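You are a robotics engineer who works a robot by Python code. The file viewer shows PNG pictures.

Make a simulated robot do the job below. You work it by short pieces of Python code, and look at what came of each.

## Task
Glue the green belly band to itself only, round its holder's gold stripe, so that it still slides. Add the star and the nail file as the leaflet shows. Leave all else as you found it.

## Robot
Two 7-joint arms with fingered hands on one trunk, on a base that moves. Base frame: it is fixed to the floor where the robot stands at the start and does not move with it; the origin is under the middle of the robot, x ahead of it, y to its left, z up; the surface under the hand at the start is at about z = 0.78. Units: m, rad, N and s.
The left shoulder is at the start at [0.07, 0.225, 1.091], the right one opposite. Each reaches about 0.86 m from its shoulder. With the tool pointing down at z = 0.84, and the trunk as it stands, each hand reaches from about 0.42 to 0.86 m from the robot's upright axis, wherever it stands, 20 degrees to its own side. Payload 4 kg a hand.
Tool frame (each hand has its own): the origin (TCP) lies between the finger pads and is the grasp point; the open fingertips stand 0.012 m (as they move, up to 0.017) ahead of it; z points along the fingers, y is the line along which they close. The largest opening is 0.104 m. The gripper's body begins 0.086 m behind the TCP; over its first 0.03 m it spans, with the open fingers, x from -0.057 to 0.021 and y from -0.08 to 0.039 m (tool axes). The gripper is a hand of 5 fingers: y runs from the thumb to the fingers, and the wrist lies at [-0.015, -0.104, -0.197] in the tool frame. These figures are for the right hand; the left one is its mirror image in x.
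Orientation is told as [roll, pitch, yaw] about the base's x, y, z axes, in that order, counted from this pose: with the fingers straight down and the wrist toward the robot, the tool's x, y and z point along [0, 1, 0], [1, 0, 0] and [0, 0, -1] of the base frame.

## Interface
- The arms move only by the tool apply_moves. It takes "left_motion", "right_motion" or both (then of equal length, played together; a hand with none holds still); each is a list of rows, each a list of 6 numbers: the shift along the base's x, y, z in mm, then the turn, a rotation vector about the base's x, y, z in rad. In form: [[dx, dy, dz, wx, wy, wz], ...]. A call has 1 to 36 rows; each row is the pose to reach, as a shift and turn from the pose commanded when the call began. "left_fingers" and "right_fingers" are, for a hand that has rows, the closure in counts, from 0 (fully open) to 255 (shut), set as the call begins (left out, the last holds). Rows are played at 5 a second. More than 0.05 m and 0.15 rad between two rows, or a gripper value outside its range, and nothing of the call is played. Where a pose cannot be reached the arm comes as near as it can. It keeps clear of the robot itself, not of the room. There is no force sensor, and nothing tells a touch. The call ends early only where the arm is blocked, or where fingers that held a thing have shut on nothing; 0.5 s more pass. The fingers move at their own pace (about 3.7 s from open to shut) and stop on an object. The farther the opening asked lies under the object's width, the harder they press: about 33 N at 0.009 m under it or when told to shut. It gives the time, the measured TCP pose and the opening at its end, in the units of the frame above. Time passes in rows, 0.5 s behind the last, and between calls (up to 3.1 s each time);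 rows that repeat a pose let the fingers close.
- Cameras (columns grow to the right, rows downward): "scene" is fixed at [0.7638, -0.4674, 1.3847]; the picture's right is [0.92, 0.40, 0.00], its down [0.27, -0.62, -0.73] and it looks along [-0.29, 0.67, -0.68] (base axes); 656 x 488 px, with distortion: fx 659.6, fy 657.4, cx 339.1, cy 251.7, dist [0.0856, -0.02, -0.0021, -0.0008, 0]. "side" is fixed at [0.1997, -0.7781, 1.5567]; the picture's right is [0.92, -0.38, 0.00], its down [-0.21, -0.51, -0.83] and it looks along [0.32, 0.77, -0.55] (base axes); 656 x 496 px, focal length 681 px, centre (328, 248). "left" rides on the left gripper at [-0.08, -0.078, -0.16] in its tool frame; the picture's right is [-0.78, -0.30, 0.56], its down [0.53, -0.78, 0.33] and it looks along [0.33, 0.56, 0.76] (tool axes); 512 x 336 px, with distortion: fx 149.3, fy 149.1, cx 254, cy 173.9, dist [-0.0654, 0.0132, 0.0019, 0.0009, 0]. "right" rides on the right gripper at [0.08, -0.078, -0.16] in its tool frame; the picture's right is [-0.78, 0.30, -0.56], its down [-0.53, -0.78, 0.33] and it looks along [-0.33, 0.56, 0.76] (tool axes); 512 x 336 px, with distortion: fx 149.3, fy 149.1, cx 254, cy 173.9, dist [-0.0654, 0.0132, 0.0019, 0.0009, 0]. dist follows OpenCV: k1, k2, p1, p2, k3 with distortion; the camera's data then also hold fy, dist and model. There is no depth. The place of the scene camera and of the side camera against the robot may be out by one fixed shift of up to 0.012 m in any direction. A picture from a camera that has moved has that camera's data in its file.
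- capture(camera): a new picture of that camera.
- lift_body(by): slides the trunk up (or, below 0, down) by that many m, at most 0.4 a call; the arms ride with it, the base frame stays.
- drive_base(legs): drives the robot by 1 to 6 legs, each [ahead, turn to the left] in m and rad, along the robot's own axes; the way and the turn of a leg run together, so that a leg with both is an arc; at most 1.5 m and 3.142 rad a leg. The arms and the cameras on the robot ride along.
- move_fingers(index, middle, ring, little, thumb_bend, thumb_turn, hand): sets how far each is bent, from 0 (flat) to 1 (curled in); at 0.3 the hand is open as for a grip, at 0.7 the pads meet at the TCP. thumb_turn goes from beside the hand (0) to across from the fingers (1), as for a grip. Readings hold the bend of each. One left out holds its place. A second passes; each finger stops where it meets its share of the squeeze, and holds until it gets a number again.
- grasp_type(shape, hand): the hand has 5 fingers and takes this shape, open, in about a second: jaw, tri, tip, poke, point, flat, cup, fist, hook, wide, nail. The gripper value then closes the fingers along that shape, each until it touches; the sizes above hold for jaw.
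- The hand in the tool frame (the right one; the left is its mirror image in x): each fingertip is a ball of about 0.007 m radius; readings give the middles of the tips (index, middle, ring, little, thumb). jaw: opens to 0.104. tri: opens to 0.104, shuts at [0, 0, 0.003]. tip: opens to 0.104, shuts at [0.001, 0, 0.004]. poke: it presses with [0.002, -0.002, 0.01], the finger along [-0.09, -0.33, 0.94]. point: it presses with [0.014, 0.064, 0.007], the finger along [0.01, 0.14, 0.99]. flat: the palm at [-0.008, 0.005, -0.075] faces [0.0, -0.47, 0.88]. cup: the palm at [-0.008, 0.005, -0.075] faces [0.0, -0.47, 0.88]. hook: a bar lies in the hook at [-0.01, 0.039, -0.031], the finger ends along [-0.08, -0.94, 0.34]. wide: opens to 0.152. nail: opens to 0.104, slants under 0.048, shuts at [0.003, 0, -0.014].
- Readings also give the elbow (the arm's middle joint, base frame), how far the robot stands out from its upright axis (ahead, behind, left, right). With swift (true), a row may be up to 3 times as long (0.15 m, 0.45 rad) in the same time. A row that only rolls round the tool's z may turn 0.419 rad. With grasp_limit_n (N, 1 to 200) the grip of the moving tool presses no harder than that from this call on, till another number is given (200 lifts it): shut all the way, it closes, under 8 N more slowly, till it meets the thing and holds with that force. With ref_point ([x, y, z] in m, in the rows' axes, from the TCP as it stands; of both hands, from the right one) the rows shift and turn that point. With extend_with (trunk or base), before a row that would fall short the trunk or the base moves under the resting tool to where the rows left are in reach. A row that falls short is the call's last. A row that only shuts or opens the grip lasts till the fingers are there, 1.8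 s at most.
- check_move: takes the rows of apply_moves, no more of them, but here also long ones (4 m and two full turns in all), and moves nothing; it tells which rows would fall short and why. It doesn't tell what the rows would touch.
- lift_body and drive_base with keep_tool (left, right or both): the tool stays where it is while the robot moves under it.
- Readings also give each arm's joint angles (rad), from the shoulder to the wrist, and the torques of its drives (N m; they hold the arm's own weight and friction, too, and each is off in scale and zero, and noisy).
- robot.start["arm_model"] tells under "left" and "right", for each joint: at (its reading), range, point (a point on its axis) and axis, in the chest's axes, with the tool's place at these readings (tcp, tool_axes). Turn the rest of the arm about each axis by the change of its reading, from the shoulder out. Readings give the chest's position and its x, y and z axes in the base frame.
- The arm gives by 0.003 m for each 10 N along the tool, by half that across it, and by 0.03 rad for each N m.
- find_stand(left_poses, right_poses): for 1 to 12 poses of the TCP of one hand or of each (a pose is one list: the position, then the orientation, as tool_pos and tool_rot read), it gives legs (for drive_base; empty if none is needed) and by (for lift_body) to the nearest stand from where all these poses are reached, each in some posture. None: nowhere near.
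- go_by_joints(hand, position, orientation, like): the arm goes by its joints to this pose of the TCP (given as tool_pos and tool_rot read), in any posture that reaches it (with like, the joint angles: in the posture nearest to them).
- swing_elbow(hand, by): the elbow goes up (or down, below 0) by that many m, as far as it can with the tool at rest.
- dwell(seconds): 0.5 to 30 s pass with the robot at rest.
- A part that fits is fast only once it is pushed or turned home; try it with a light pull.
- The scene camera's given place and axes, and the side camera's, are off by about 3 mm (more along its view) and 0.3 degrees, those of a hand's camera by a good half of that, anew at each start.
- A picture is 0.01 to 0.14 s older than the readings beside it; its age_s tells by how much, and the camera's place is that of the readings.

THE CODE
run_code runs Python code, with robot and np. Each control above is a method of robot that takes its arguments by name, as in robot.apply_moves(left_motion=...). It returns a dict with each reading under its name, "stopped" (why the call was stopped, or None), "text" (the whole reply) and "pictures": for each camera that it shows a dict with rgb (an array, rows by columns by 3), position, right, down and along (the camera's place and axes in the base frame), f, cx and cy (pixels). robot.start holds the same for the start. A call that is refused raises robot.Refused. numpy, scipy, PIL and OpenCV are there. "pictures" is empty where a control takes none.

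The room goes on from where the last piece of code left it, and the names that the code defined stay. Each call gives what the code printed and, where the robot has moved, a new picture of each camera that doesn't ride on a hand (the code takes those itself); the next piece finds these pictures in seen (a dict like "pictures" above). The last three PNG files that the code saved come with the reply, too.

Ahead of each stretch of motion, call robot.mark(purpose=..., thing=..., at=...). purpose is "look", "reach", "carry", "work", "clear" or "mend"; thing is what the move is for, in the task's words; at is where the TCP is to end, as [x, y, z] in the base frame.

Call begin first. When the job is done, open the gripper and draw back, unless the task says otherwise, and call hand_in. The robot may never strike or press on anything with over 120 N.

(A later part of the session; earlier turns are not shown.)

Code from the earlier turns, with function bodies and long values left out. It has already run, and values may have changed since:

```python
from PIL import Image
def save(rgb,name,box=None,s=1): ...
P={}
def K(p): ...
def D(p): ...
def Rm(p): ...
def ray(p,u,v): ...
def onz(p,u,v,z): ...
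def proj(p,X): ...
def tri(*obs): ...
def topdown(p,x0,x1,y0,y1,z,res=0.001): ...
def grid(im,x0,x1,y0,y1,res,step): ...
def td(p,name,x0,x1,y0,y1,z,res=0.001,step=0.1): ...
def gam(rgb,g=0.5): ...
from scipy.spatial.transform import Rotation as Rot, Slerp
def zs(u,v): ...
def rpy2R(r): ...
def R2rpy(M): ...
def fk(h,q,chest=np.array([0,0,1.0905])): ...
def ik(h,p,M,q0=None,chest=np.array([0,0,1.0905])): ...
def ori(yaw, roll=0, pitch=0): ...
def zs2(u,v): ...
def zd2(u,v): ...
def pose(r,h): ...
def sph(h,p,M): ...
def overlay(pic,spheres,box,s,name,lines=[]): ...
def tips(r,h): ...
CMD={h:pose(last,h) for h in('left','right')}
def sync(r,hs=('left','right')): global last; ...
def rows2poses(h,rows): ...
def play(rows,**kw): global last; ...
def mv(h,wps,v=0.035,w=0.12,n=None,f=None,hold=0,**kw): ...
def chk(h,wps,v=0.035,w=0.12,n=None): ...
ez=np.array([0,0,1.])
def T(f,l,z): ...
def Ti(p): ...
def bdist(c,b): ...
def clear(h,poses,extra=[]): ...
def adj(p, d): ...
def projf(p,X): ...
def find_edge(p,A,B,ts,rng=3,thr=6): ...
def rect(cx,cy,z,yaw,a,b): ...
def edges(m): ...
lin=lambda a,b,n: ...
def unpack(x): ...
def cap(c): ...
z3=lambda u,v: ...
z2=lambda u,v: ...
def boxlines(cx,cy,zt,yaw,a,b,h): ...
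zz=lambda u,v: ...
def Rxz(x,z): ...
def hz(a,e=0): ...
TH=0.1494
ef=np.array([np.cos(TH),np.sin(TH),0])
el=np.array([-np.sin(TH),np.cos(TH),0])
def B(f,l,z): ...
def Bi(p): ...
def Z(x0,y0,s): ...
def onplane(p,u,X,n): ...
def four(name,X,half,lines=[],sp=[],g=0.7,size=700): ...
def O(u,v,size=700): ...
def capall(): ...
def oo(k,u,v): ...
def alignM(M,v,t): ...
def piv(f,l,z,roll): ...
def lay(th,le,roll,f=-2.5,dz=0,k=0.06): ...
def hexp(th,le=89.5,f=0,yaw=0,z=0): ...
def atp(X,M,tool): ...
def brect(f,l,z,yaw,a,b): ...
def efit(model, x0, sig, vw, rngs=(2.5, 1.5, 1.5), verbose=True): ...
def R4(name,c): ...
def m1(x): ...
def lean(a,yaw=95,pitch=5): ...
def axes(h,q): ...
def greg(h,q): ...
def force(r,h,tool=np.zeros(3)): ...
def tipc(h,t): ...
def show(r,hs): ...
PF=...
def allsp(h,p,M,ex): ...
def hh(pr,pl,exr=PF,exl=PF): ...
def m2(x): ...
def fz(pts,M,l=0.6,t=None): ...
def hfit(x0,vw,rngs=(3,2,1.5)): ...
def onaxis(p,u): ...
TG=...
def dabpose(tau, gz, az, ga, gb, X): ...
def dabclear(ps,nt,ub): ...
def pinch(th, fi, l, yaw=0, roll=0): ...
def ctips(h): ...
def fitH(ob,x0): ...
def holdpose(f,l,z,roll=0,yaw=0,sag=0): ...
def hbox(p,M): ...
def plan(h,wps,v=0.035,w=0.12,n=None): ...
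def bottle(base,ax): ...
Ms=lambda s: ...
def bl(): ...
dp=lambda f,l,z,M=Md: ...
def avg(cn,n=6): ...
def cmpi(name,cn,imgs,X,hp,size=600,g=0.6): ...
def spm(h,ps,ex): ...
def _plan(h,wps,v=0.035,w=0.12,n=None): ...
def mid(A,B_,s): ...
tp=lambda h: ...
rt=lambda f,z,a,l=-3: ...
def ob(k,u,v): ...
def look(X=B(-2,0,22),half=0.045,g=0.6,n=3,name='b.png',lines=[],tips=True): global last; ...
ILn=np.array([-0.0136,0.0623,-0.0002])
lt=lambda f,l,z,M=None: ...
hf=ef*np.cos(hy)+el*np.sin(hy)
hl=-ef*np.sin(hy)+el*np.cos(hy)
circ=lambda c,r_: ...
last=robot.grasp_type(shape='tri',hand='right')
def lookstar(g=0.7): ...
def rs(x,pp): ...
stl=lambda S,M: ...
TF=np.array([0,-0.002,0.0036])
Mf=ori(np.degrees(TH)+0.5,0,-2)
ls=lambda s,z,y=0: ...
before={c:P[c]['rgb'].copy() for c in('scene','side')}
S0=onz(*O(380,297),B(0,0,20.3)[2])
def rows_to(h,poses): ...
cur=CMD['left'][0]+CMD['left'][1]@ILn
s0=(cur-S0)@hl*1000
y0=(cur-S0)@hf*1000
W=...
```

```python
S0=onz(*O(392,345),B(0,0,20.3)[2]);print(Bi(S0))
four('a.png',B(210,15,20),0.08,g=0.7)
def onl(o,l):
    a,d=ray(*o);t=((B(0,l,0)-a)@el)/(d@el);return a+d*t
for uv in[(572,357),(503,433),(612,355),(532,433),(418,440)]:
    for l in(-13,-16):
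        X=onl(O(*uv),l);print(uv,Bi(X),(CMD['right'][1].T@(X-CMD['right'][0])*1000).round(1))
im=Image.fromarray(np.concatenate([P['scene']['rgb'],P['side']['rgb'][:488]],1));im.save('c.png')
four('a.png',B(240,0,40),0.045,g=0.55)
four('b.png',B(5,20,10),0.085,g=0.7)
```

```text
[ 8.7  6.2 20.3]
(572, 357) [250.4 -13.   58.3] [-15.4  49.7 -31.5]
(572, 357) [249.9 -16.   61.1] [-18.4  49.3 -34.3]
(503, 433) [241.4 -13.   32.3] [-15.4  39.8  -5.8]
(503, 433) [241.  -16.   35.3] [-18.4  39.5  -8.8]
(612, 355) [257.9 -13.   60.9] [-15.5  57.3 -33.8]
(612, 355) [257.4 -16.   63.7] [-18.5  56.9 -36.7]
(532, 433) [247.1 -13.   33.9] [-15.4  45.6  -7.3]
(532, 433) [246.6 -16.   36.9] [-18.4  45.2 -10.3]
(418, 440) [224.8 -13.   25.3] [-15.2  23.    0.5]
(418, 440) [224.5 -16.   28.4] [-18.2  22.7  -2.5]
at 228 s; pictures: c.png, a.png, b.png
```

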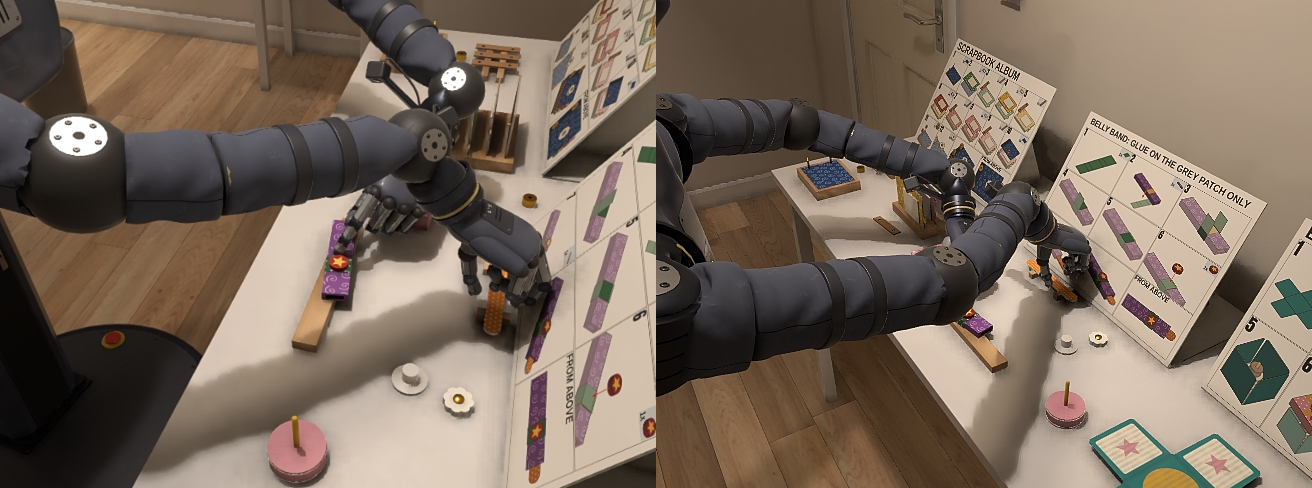

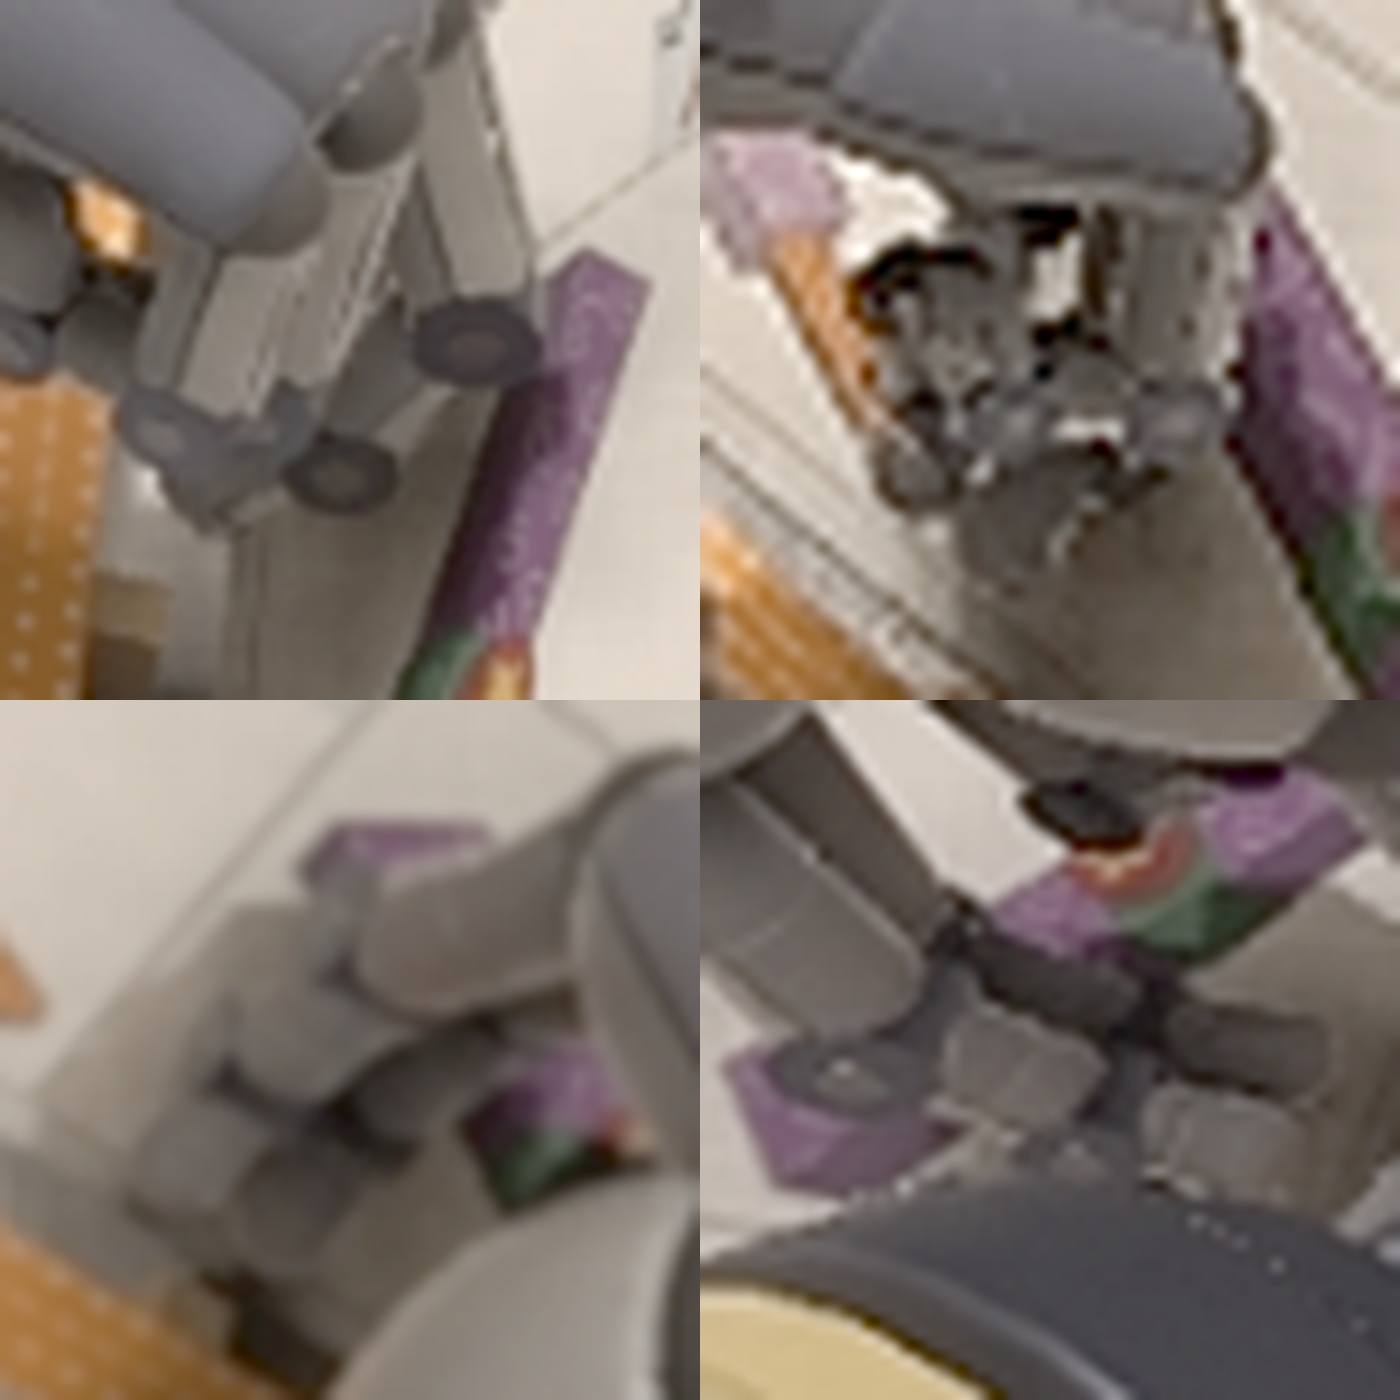

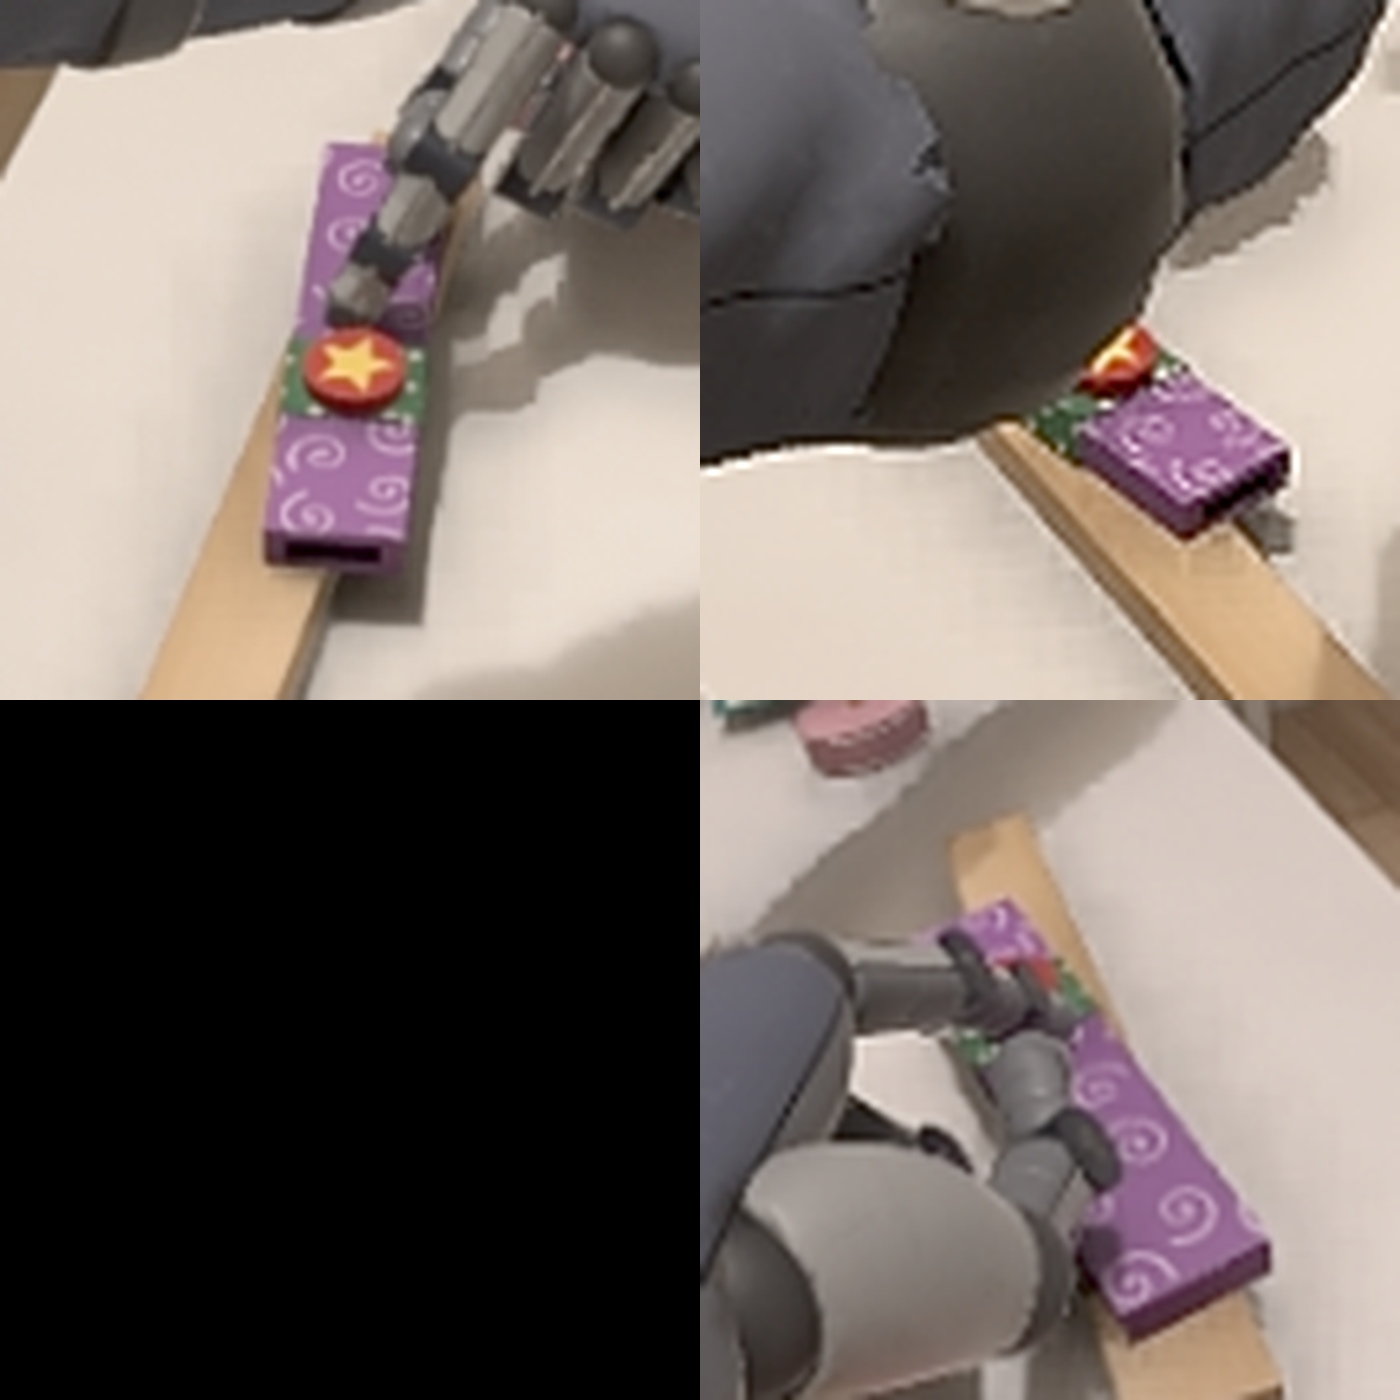

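```python
obs=[ob((0,1,1),264,530),ob((0,-1,1),403,539),ob((1,1,1),326,143),ob((0,1,0),265,566),ob((0,-1,0),400,575),ob((0,1,1),1187,505),ob((0,-1,1),1290,449),ob((0,1,0),1188,539),ob((0,1,1),1008,897),ob((1,1,1),1271,1241),ob((1,-1,1),1126,1320),ob((1,1,0),1271,1271),ob((1,-1,0),1136,1343)]
Hp,HM=fitH(obs,np.r_[B(12,-51,0.8),TH+np.radians(100),0,0])
for uv in[(264,530),(403,539),(326,143),(1187,505),(1290,449),(1008,897),(1271,1241),(1126,1320)]: print(Bi(onz(*O(*uv),B(0,0,13)[2])),end=' ')
print()
four('a.png',B(240,0,40),0.045,g=0.55)
for o in([(588,248),(340,822),(775,1188)],[(650,280),(487,828),(725,1060)]):
    X,res=tri(*[O(*u) for u in o]);b=Bi(X);print(b,np.round(res,4),'base f',b[0]-(b[2]+14)*np.tan(np.radians(30)))
def filem(c,M,th=0.003):
    a=np.linspace(-np.pi/2,np.pi/2,9);o=np.r_[np.c_[0.065+0.01*np.cos(a),0.01*np.sin(a)],np.c_[-0.065-0.01*np.cos(a),-0.01*np.sin(a)]];o=np.r_[o,o[:1]]
    return [c+np.c_[o,np.full(len(o),z)]@M.T for z in(0,-th)]
RZ=lambda d:Rot.from_euler('z',TH+np.radians(90+d)).as_matrix()
four('a.png',B(205,45,0),0.07,g=0.7,lines=filem(B(204.9,31,0.7),RZ(0.3)),sp=[(c,0.007) for c in ctips('right')[[0,1,4]]])
```

```text
open end [ 17.3 -44.    2.7] closed end [-6.  94.2  0.8] yaw,sag,roll [ 9.6  0.8 -0. ] rms 0.45
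[  1.4 -44.8  13. ] [ 32.6 -39.3  13. ] [-21.6  91.2  13. ] [  2.  -45.2  13. ] [ 32.6 -40.5  13. ] [  2.2 -47.4  13. ] [-21.2  91.9  13. ] [ 9.3 97.6 13. ] 
[264.6  17.4  48.3] [0.0011 0.0006 0.0007] base f 228.63107822948635
[269.8   2.   58.8] [0.0013 0.0008 0.0008] base f 227.76890040299526
at 228 s; pictures: a.png
```

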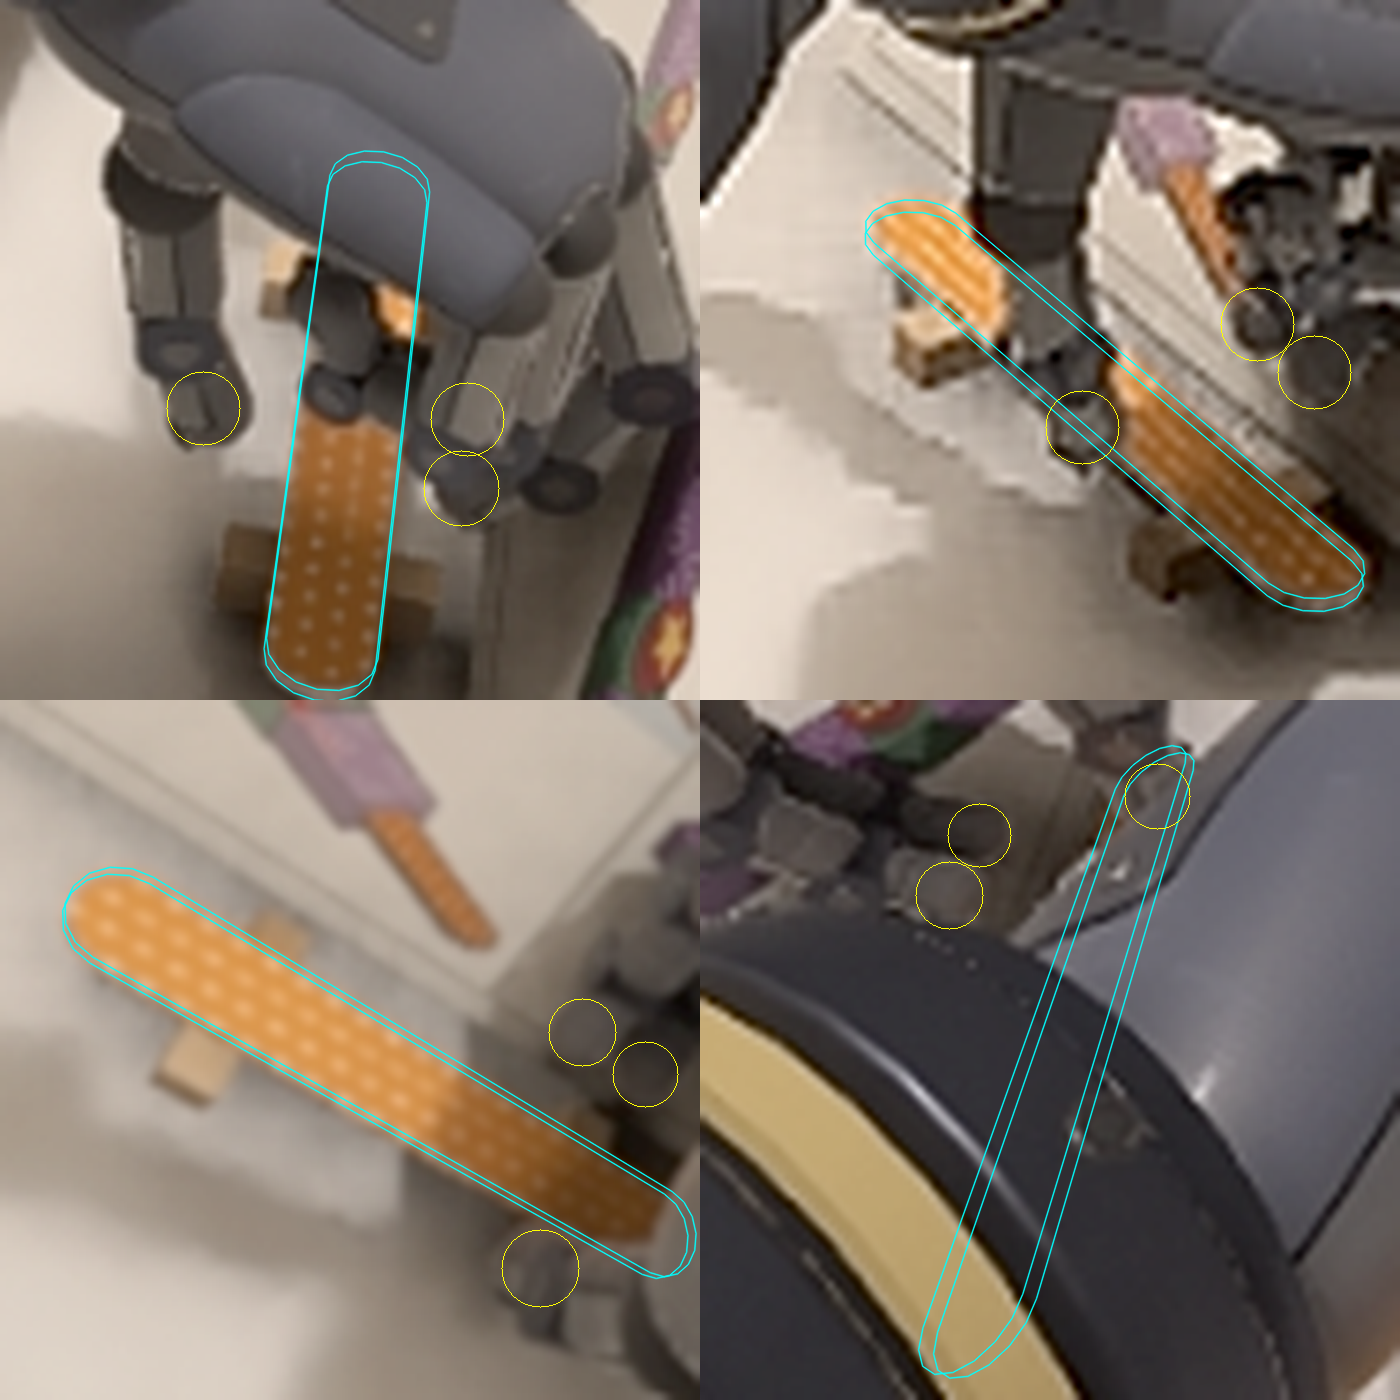

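```python
o1=O(486,945);o2=O(497,997);o3=O(345,828)
four('c.png',np.array([0.73,0.14,0.795]),0.095,g=0.8)
for o in([o1,O(454,345),O(1127,309)],[o2,O(430,379),O(1128,347)],[o3,O(474,229),O(1055,221)]):
    X,res=tri(*o);b=Bi(X);print(b,np.round(res,4),'base f',b[0]-(b[2]+14)*np.tan(np.radians(30)))
    X,res=tri(*o[1:]);b=Bi(X);print('   ',b,np.round(res,4),'base f',b[0]-(b[2]+14)*np.tan(np.radians(30)))
hy=np.radians(9.7);hf=ef*np.cos(hy)+el*np.sin(hy);hl=-ef*np.sin(hy)+el*np.cos(hy)
for M_ in(CMD['left'][1],lean(20,-82,-4),lean(12,-78,-3)):
    ps=lt(2.5,42,16.6,M_);print({k:float(v[0]) for k,v in clear('left',[ps],PF).items()},hh(atp(B(200,25,0),ori(9,0,-10),TF),ps,TG,PF),hh(atp(B(198,25,0),Mf,TF),ps,TG,PF))
```

```text
[241.1  32.4   5.5] [0.0003 0.0006 0.0004] base f 229.84166975080228
    [241.4  32.7   5.2] [0.0005 0.0005] base f 230.3148748315592
[235.7  23.6  -0.2] [0.0011 0.0012 0.0002] base f 227.73256628518314
    [236.9  25.5  -1.5] [0.0004 0.0004] base f 229.68312163512968
[243.2  71.2  11.3] [0.0013 0.0016 0.0017] base f 228.59303818950247
    [242.9  69.3  13.3] [0.0014 0.0014] base f 227.1383376511232
{'lf': 0.1405, 'sb': 0.156, 'rack': 0.0396, 'lid': 0.0101} (0.031, 7, 2) (0.045, 7, 1)
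{'lf': 0.1527, 'sb': 0.1881, 'rack': 0.0739, 'lid': 0.0146} (0.012, 7, 2) (0.026, 7, 1)
{'lf': 0.1667, 'sb': 0.2256, 'rack': 0.0885, 'lid': 0.0159} (0.015, 7, 2) (0.034, 7, 2)
at 228 s; pictures: c.png
```

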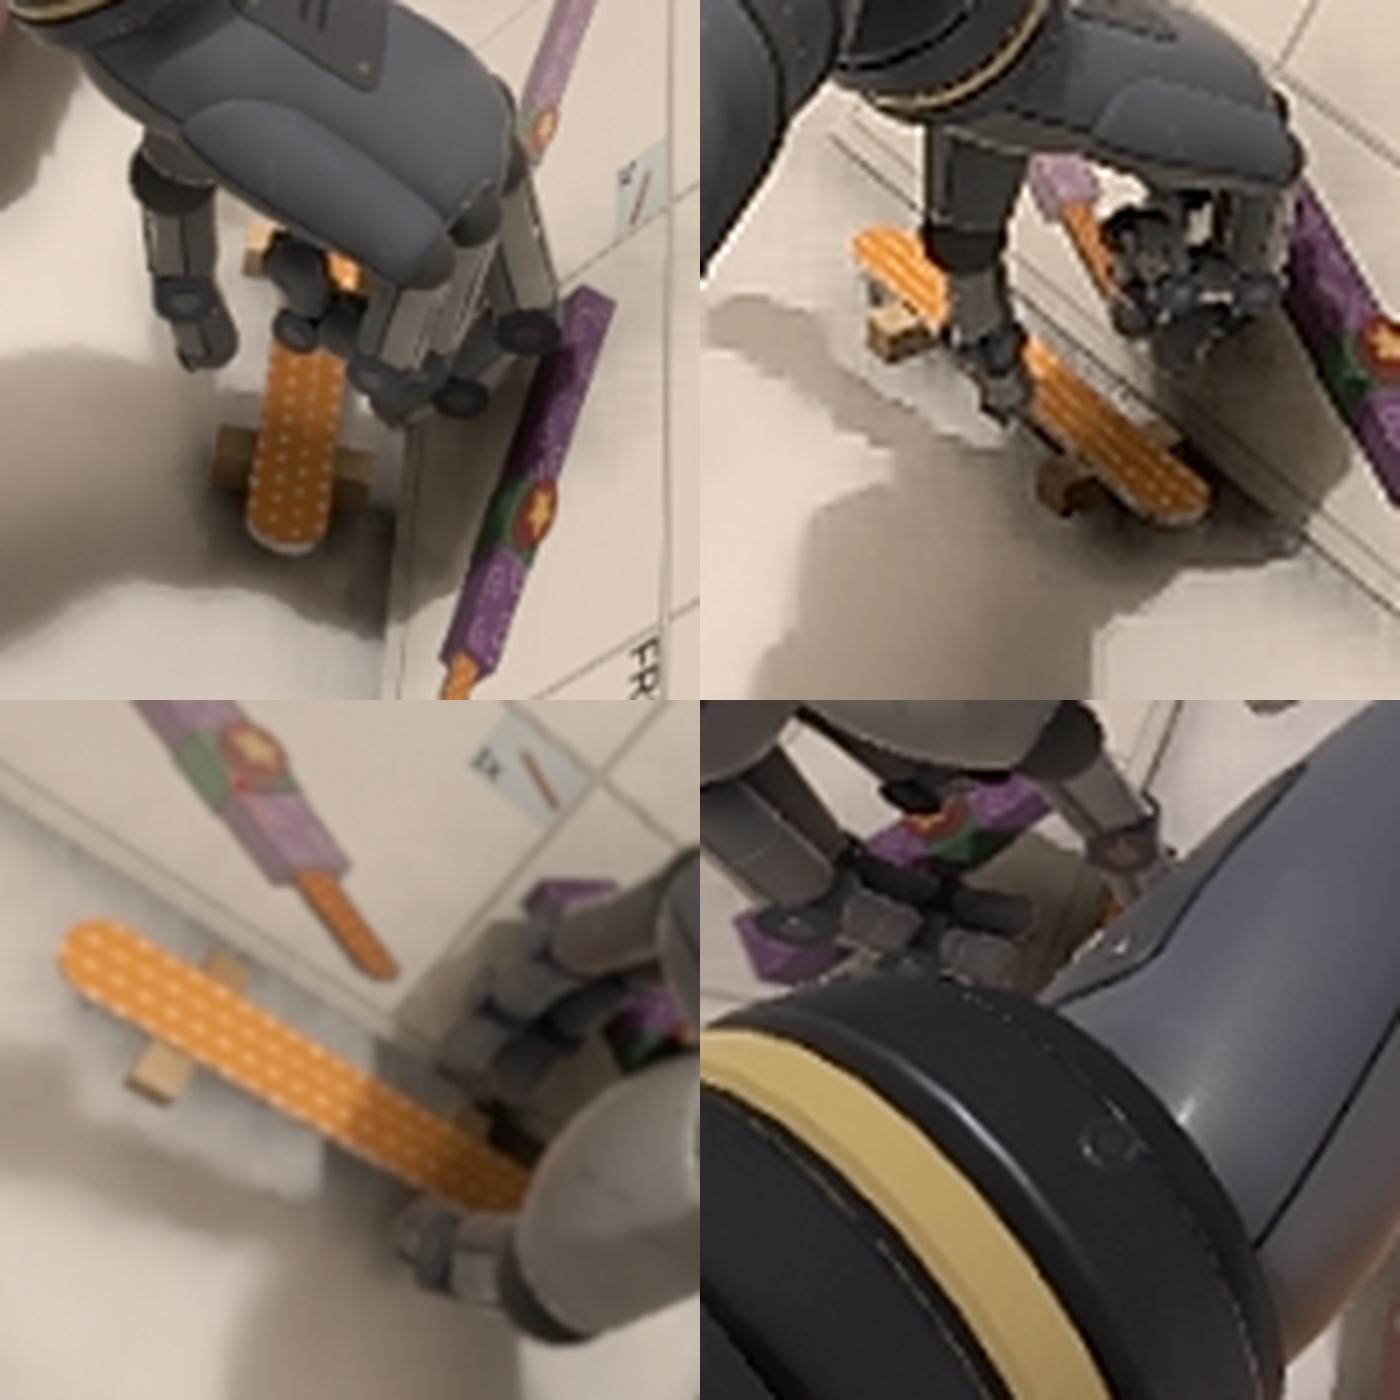

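```python
TFI=np.array([0,0.023,0.004])
ft=lambda f,z,pit,l=25:atp(B(f,l,z),ori(np.degrees(TH)+0.3,0,pit),TFI)
rl=plan('left',[lt(3,38,24),lt(2.5,42,21),lt(2.5,42,17)],n=7);rl=np.r_[rl,np.repeat(rl[-1:],5,0)]
rr=plan('right',[ft(222.8,12,-9.5),ft(222.3,3,-10)],n=9);rr=np.r_[np.zeros((3,6)),rr]
pl=rows2poses('left',rl);prs=rows2poses('right',rr)
d=[hh(a,b,TG,PF)[0] for a,b in zip(prs,pl)];print(d);assert min(d)>0.015
def dleaf(ps):
    o=[]
    for c,r_ in(([0,.0397,-.007],6.2),([0,.0495,-.033],7.8)):
        b=Bi(ps[0]+ps[1]@np.array(c));o.append(round(0.866*(229.3-b[0])+0.5*(b[2]+14)-r_,1))
    return o
print([dleaf(p_) for p_ in prs[-4:]])
robot.mark(purpose='reach',thing='nail file',at=prs[-1][0].tolist())
r=play({'right':rr,'left':rl})
def lookfile(c=B(204.9,31,0.7),M=RZ(0.3),X=B(205,25,5),half=0.05,g=0.6):
    for c_ in('scene','side','left','right'): avg(c_,4)
    ct=ctips('right')[[0,1,4]];print([Bi(x) for x in ct])
    four('a.png',X,half,g=g,lines=filem(c,M),sp=[(x,0.007) for x in ct])
lookfile()
```

```text
[0.058, 0.061, 0.065, 0.064, 0.061, 0.057, 0.051, 0.045, 0.04, 0.036, 0.031, 0.03]
[[np.float64(7.3), np.float64(14.5)], [np.float64(6.2), np.float64(13.6)], [np.float64(3.8), np.float64(11.3)], [np.float64(2.7), np.float64(10.2)]]
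t 231.0 stopped: None chest [0.0267, 0.001, 1.1595]
left [0.518  0.1806 0.794 ] err [-0.1 -0.7 -1.5] [-0.005 -0.001  0.002] w 0.0001 F [-0.  -0.1  2.7] idx [-0.014   0.0631  0.0005]
   bend [0.29, 1.0, 1.0, 1.0, 0.98, 0.87] q [1.112, 0.771, -1.487, 1.204, 2.337, -1.225, -1.192] elbow [0.3256, 0.4398, 1.0482]
right [0.7131 0.1289 0.7978] err [-0.2 -3.4 -0.9] [-0.001  0.004 -0.001] w 0.0317 F [-0.   0.1  0. ] idx [0.0083 0.0227 0.004 ]
   bend [0.58, 0.57, 0.95, 0.96, 0.58, 1.0] q [1.218, -0.182, -1.604, 0.766, 0.539, -0.885, 1.187] elbow [0.4006, -0.1447, 1.0491]
[array([222. ,  33.3,   2.9]), array([222.3,  15.9,   2.4]), array([175. ,  24.6,  -4.5])]
at 231 s; pictures: scene, side, a.png
```

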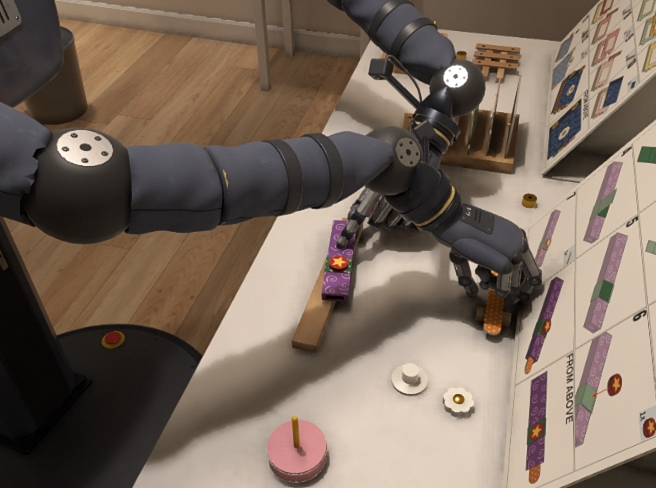

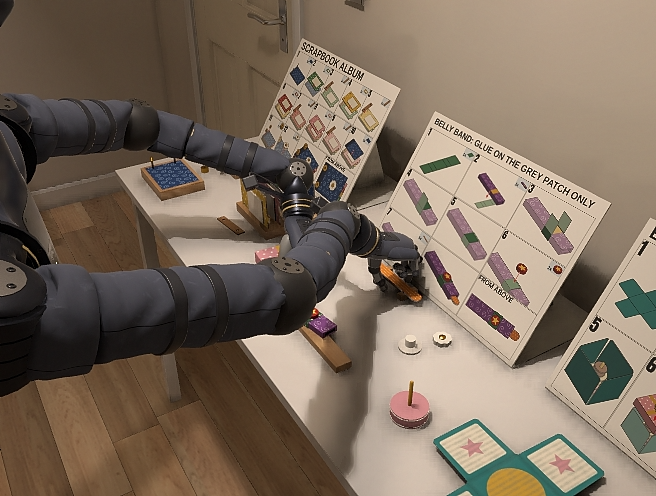

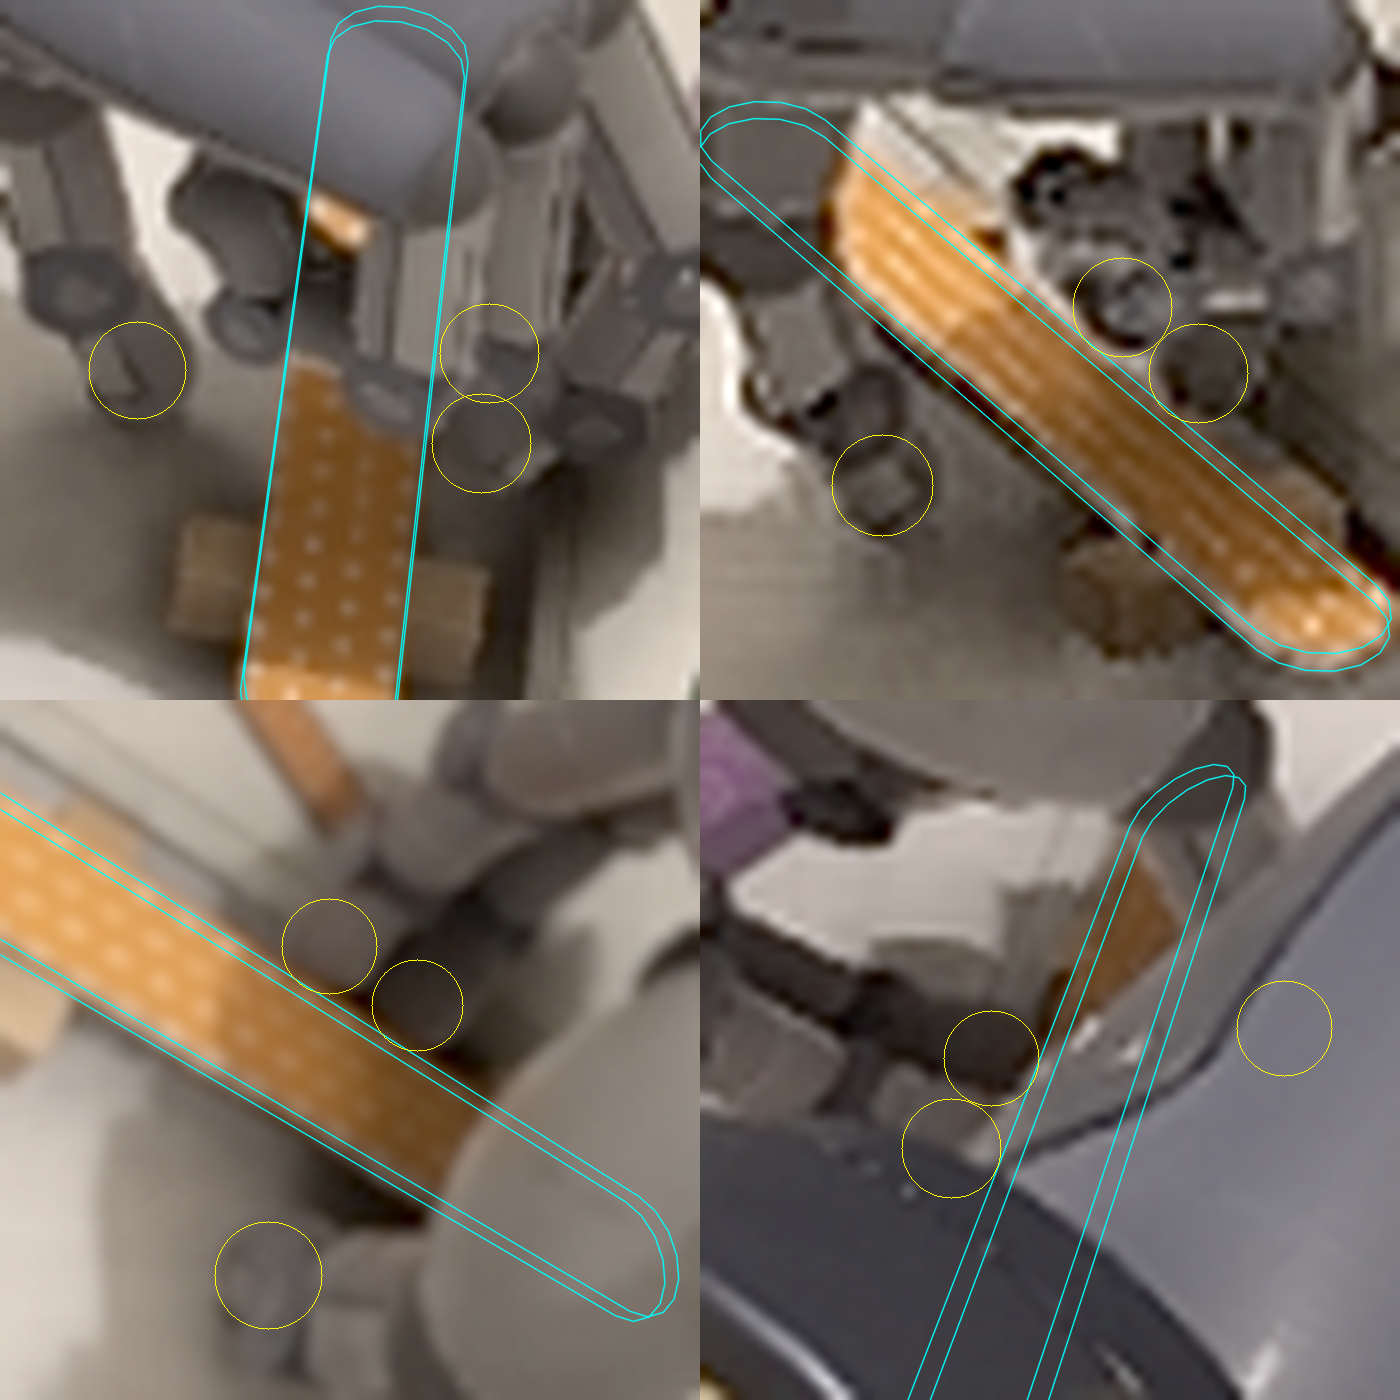

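```python
W=[ft(221,2.3,-10),ft(219,1.8,-10),ft(216.5,1.5,-9),ft(214.5,1.2,-7.5),ft(214.3,0.8,-5.5),ft(215.2,0.1,-3.2),ft(215.8,-0.7,-1.3)]
print([dleaf(p_) for p_ in W])
robot.mark(purpose='reach',thing='nail file',at=W[-1][0].tolist())
r=play({'right':rows_to('right',W)})
lookfile(B(198,31,0.7),X=B(200,25,5))
```

```text
[[np.float64(3.4), np.float64(11.0)], [np.float64(4.9), np.float64(12.5)], [np.float64(6.6), np.float64(13.7)], [np.float64(7.7), np.float64(14.1)], [np.float64(6.9), np.float64(12.5)], [np.float64(5.1), np.float64(9.5)], [np.float64(3.6), np.float64(7.1)]]
t 232.9 stopped: None chest [0.0268, 0.001, 1.1595]
left [0.518  0.1804 0.794 ] err [-0.2 -0.9 -1.5] [-0.005 -0.001  0.002] w 0.096 F [-0.2 -0.5  2.7] idx [-0.014   0.0631  0.0005]
right [0.7054 0.1306 0.7968] err [-1.4 -0.6 -1.8] [-0.001  0.002  0.   ] w 0.032 F [ 0.3  0.1 -0.3] idx [0.0083 0.0227 0.004 ]
   bend [0.58, 0.57, 0.95, 0.96, 0.57, 1.0] q [1.234, -0.25, -1.529, 0.614, 0.735, -0.923, 0.962] elbow [0.3937, -0.1243, 1.0577]
[array([215.5,  33.3,  -0.7]), array([215.7,  15.9,  -1.3]), array([169.6,  24.6,  -1.4])]
at 233 s; pictures: scene, side, a.png
```

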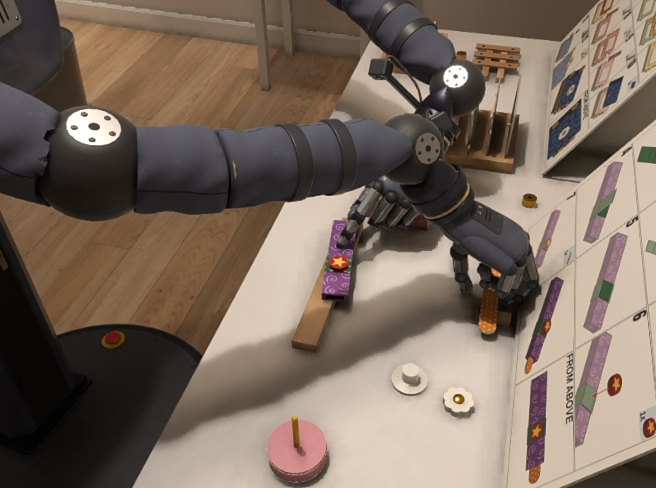

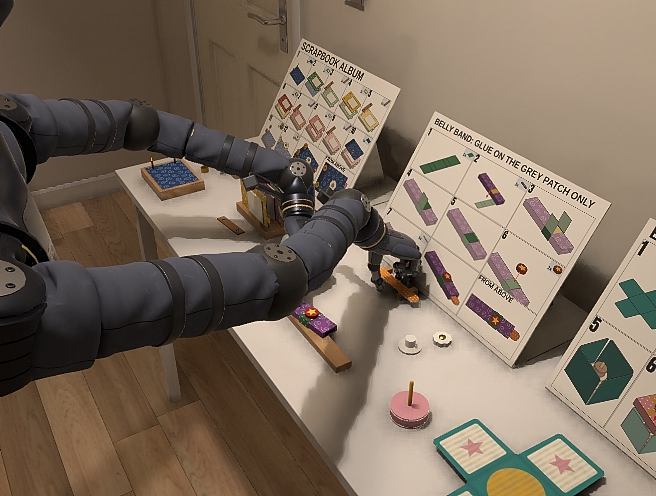

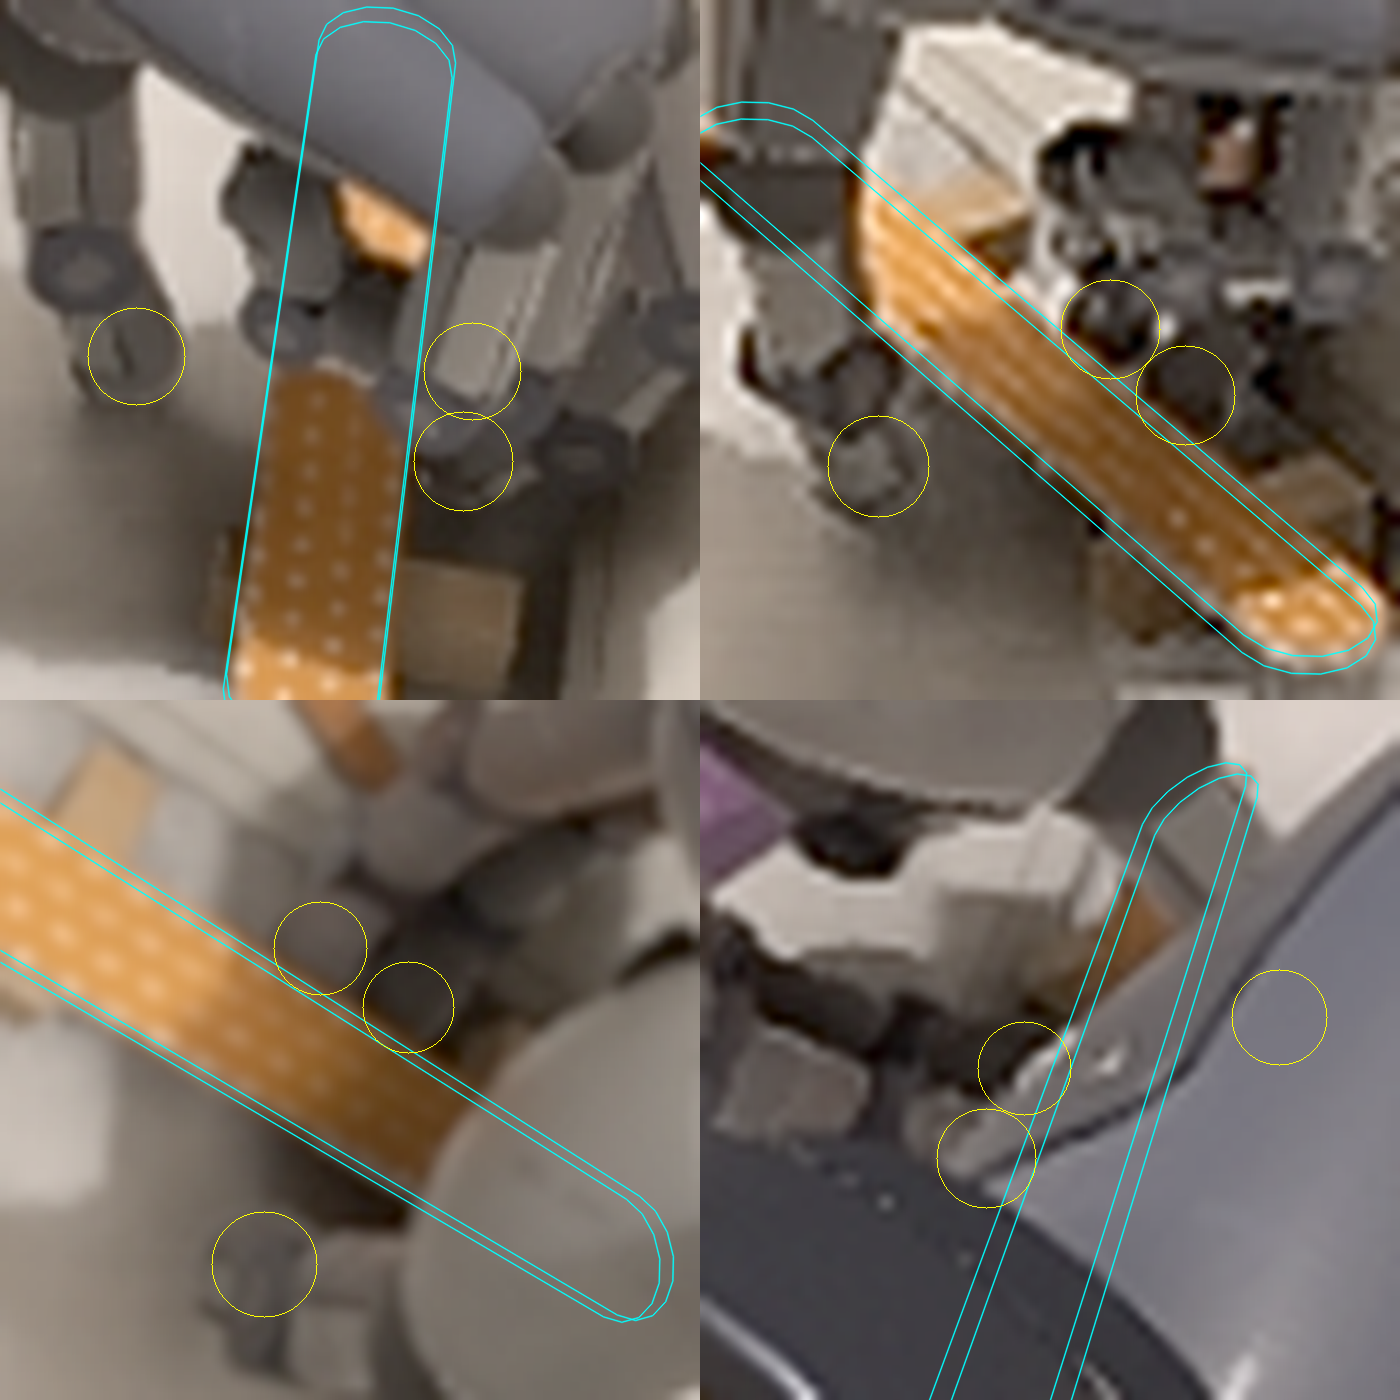

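```python
r=mv('right',[CMD['right'][0]+ef*0.003-ez*0.0002],n=3,f=255,grasp_limit_n=5)
print(last['right_fingertips'])
lookfile(B(198,31,0.7),X=B(200,25,5))
```

```text
t 234.8 stopped: None chest [0.0267, 0.001, 1.1595]
left [0.5178 0.1806 0.7938] err [-0.3 -0.7 -1.7] [-0.005 -0.001  0.002] w 0.096 F [-0.4 -0.4  2.7] idx [-0.014   0.0631  0.0005]
right [0.71   0.129  0.7964] err [-0.1 -2.9 -2. ] [ 0.    -0.001  0.   ] w 0.0137 F [-0.2  0.   0. ] idx [0.009  0.0134 0.0035]
   bend [0.65, 0.66, 1.0, 1.0, 0.63, 1.0] q [1.236, -0.264, -1.522, 0.578, 0.744, -0.909, 0.939] elbow [0.3931, -0.1212, 1.0558]
[[0.009, 0.0134, 0.0035], [-0.0096, 0.013, 0.0045], [-0.0248, -0.007, -0.0634], [-0.0356, -0.0081, -0.0681], [-0.0005, -0.0171, 0.0031]]
[array([209.1,  33.9,  -0.6]), array([208.9,  15.3,  -1.6]), array([178.7,  24.3,  -0.9])]
at 235 s; pictures: scene, side, a.png
```

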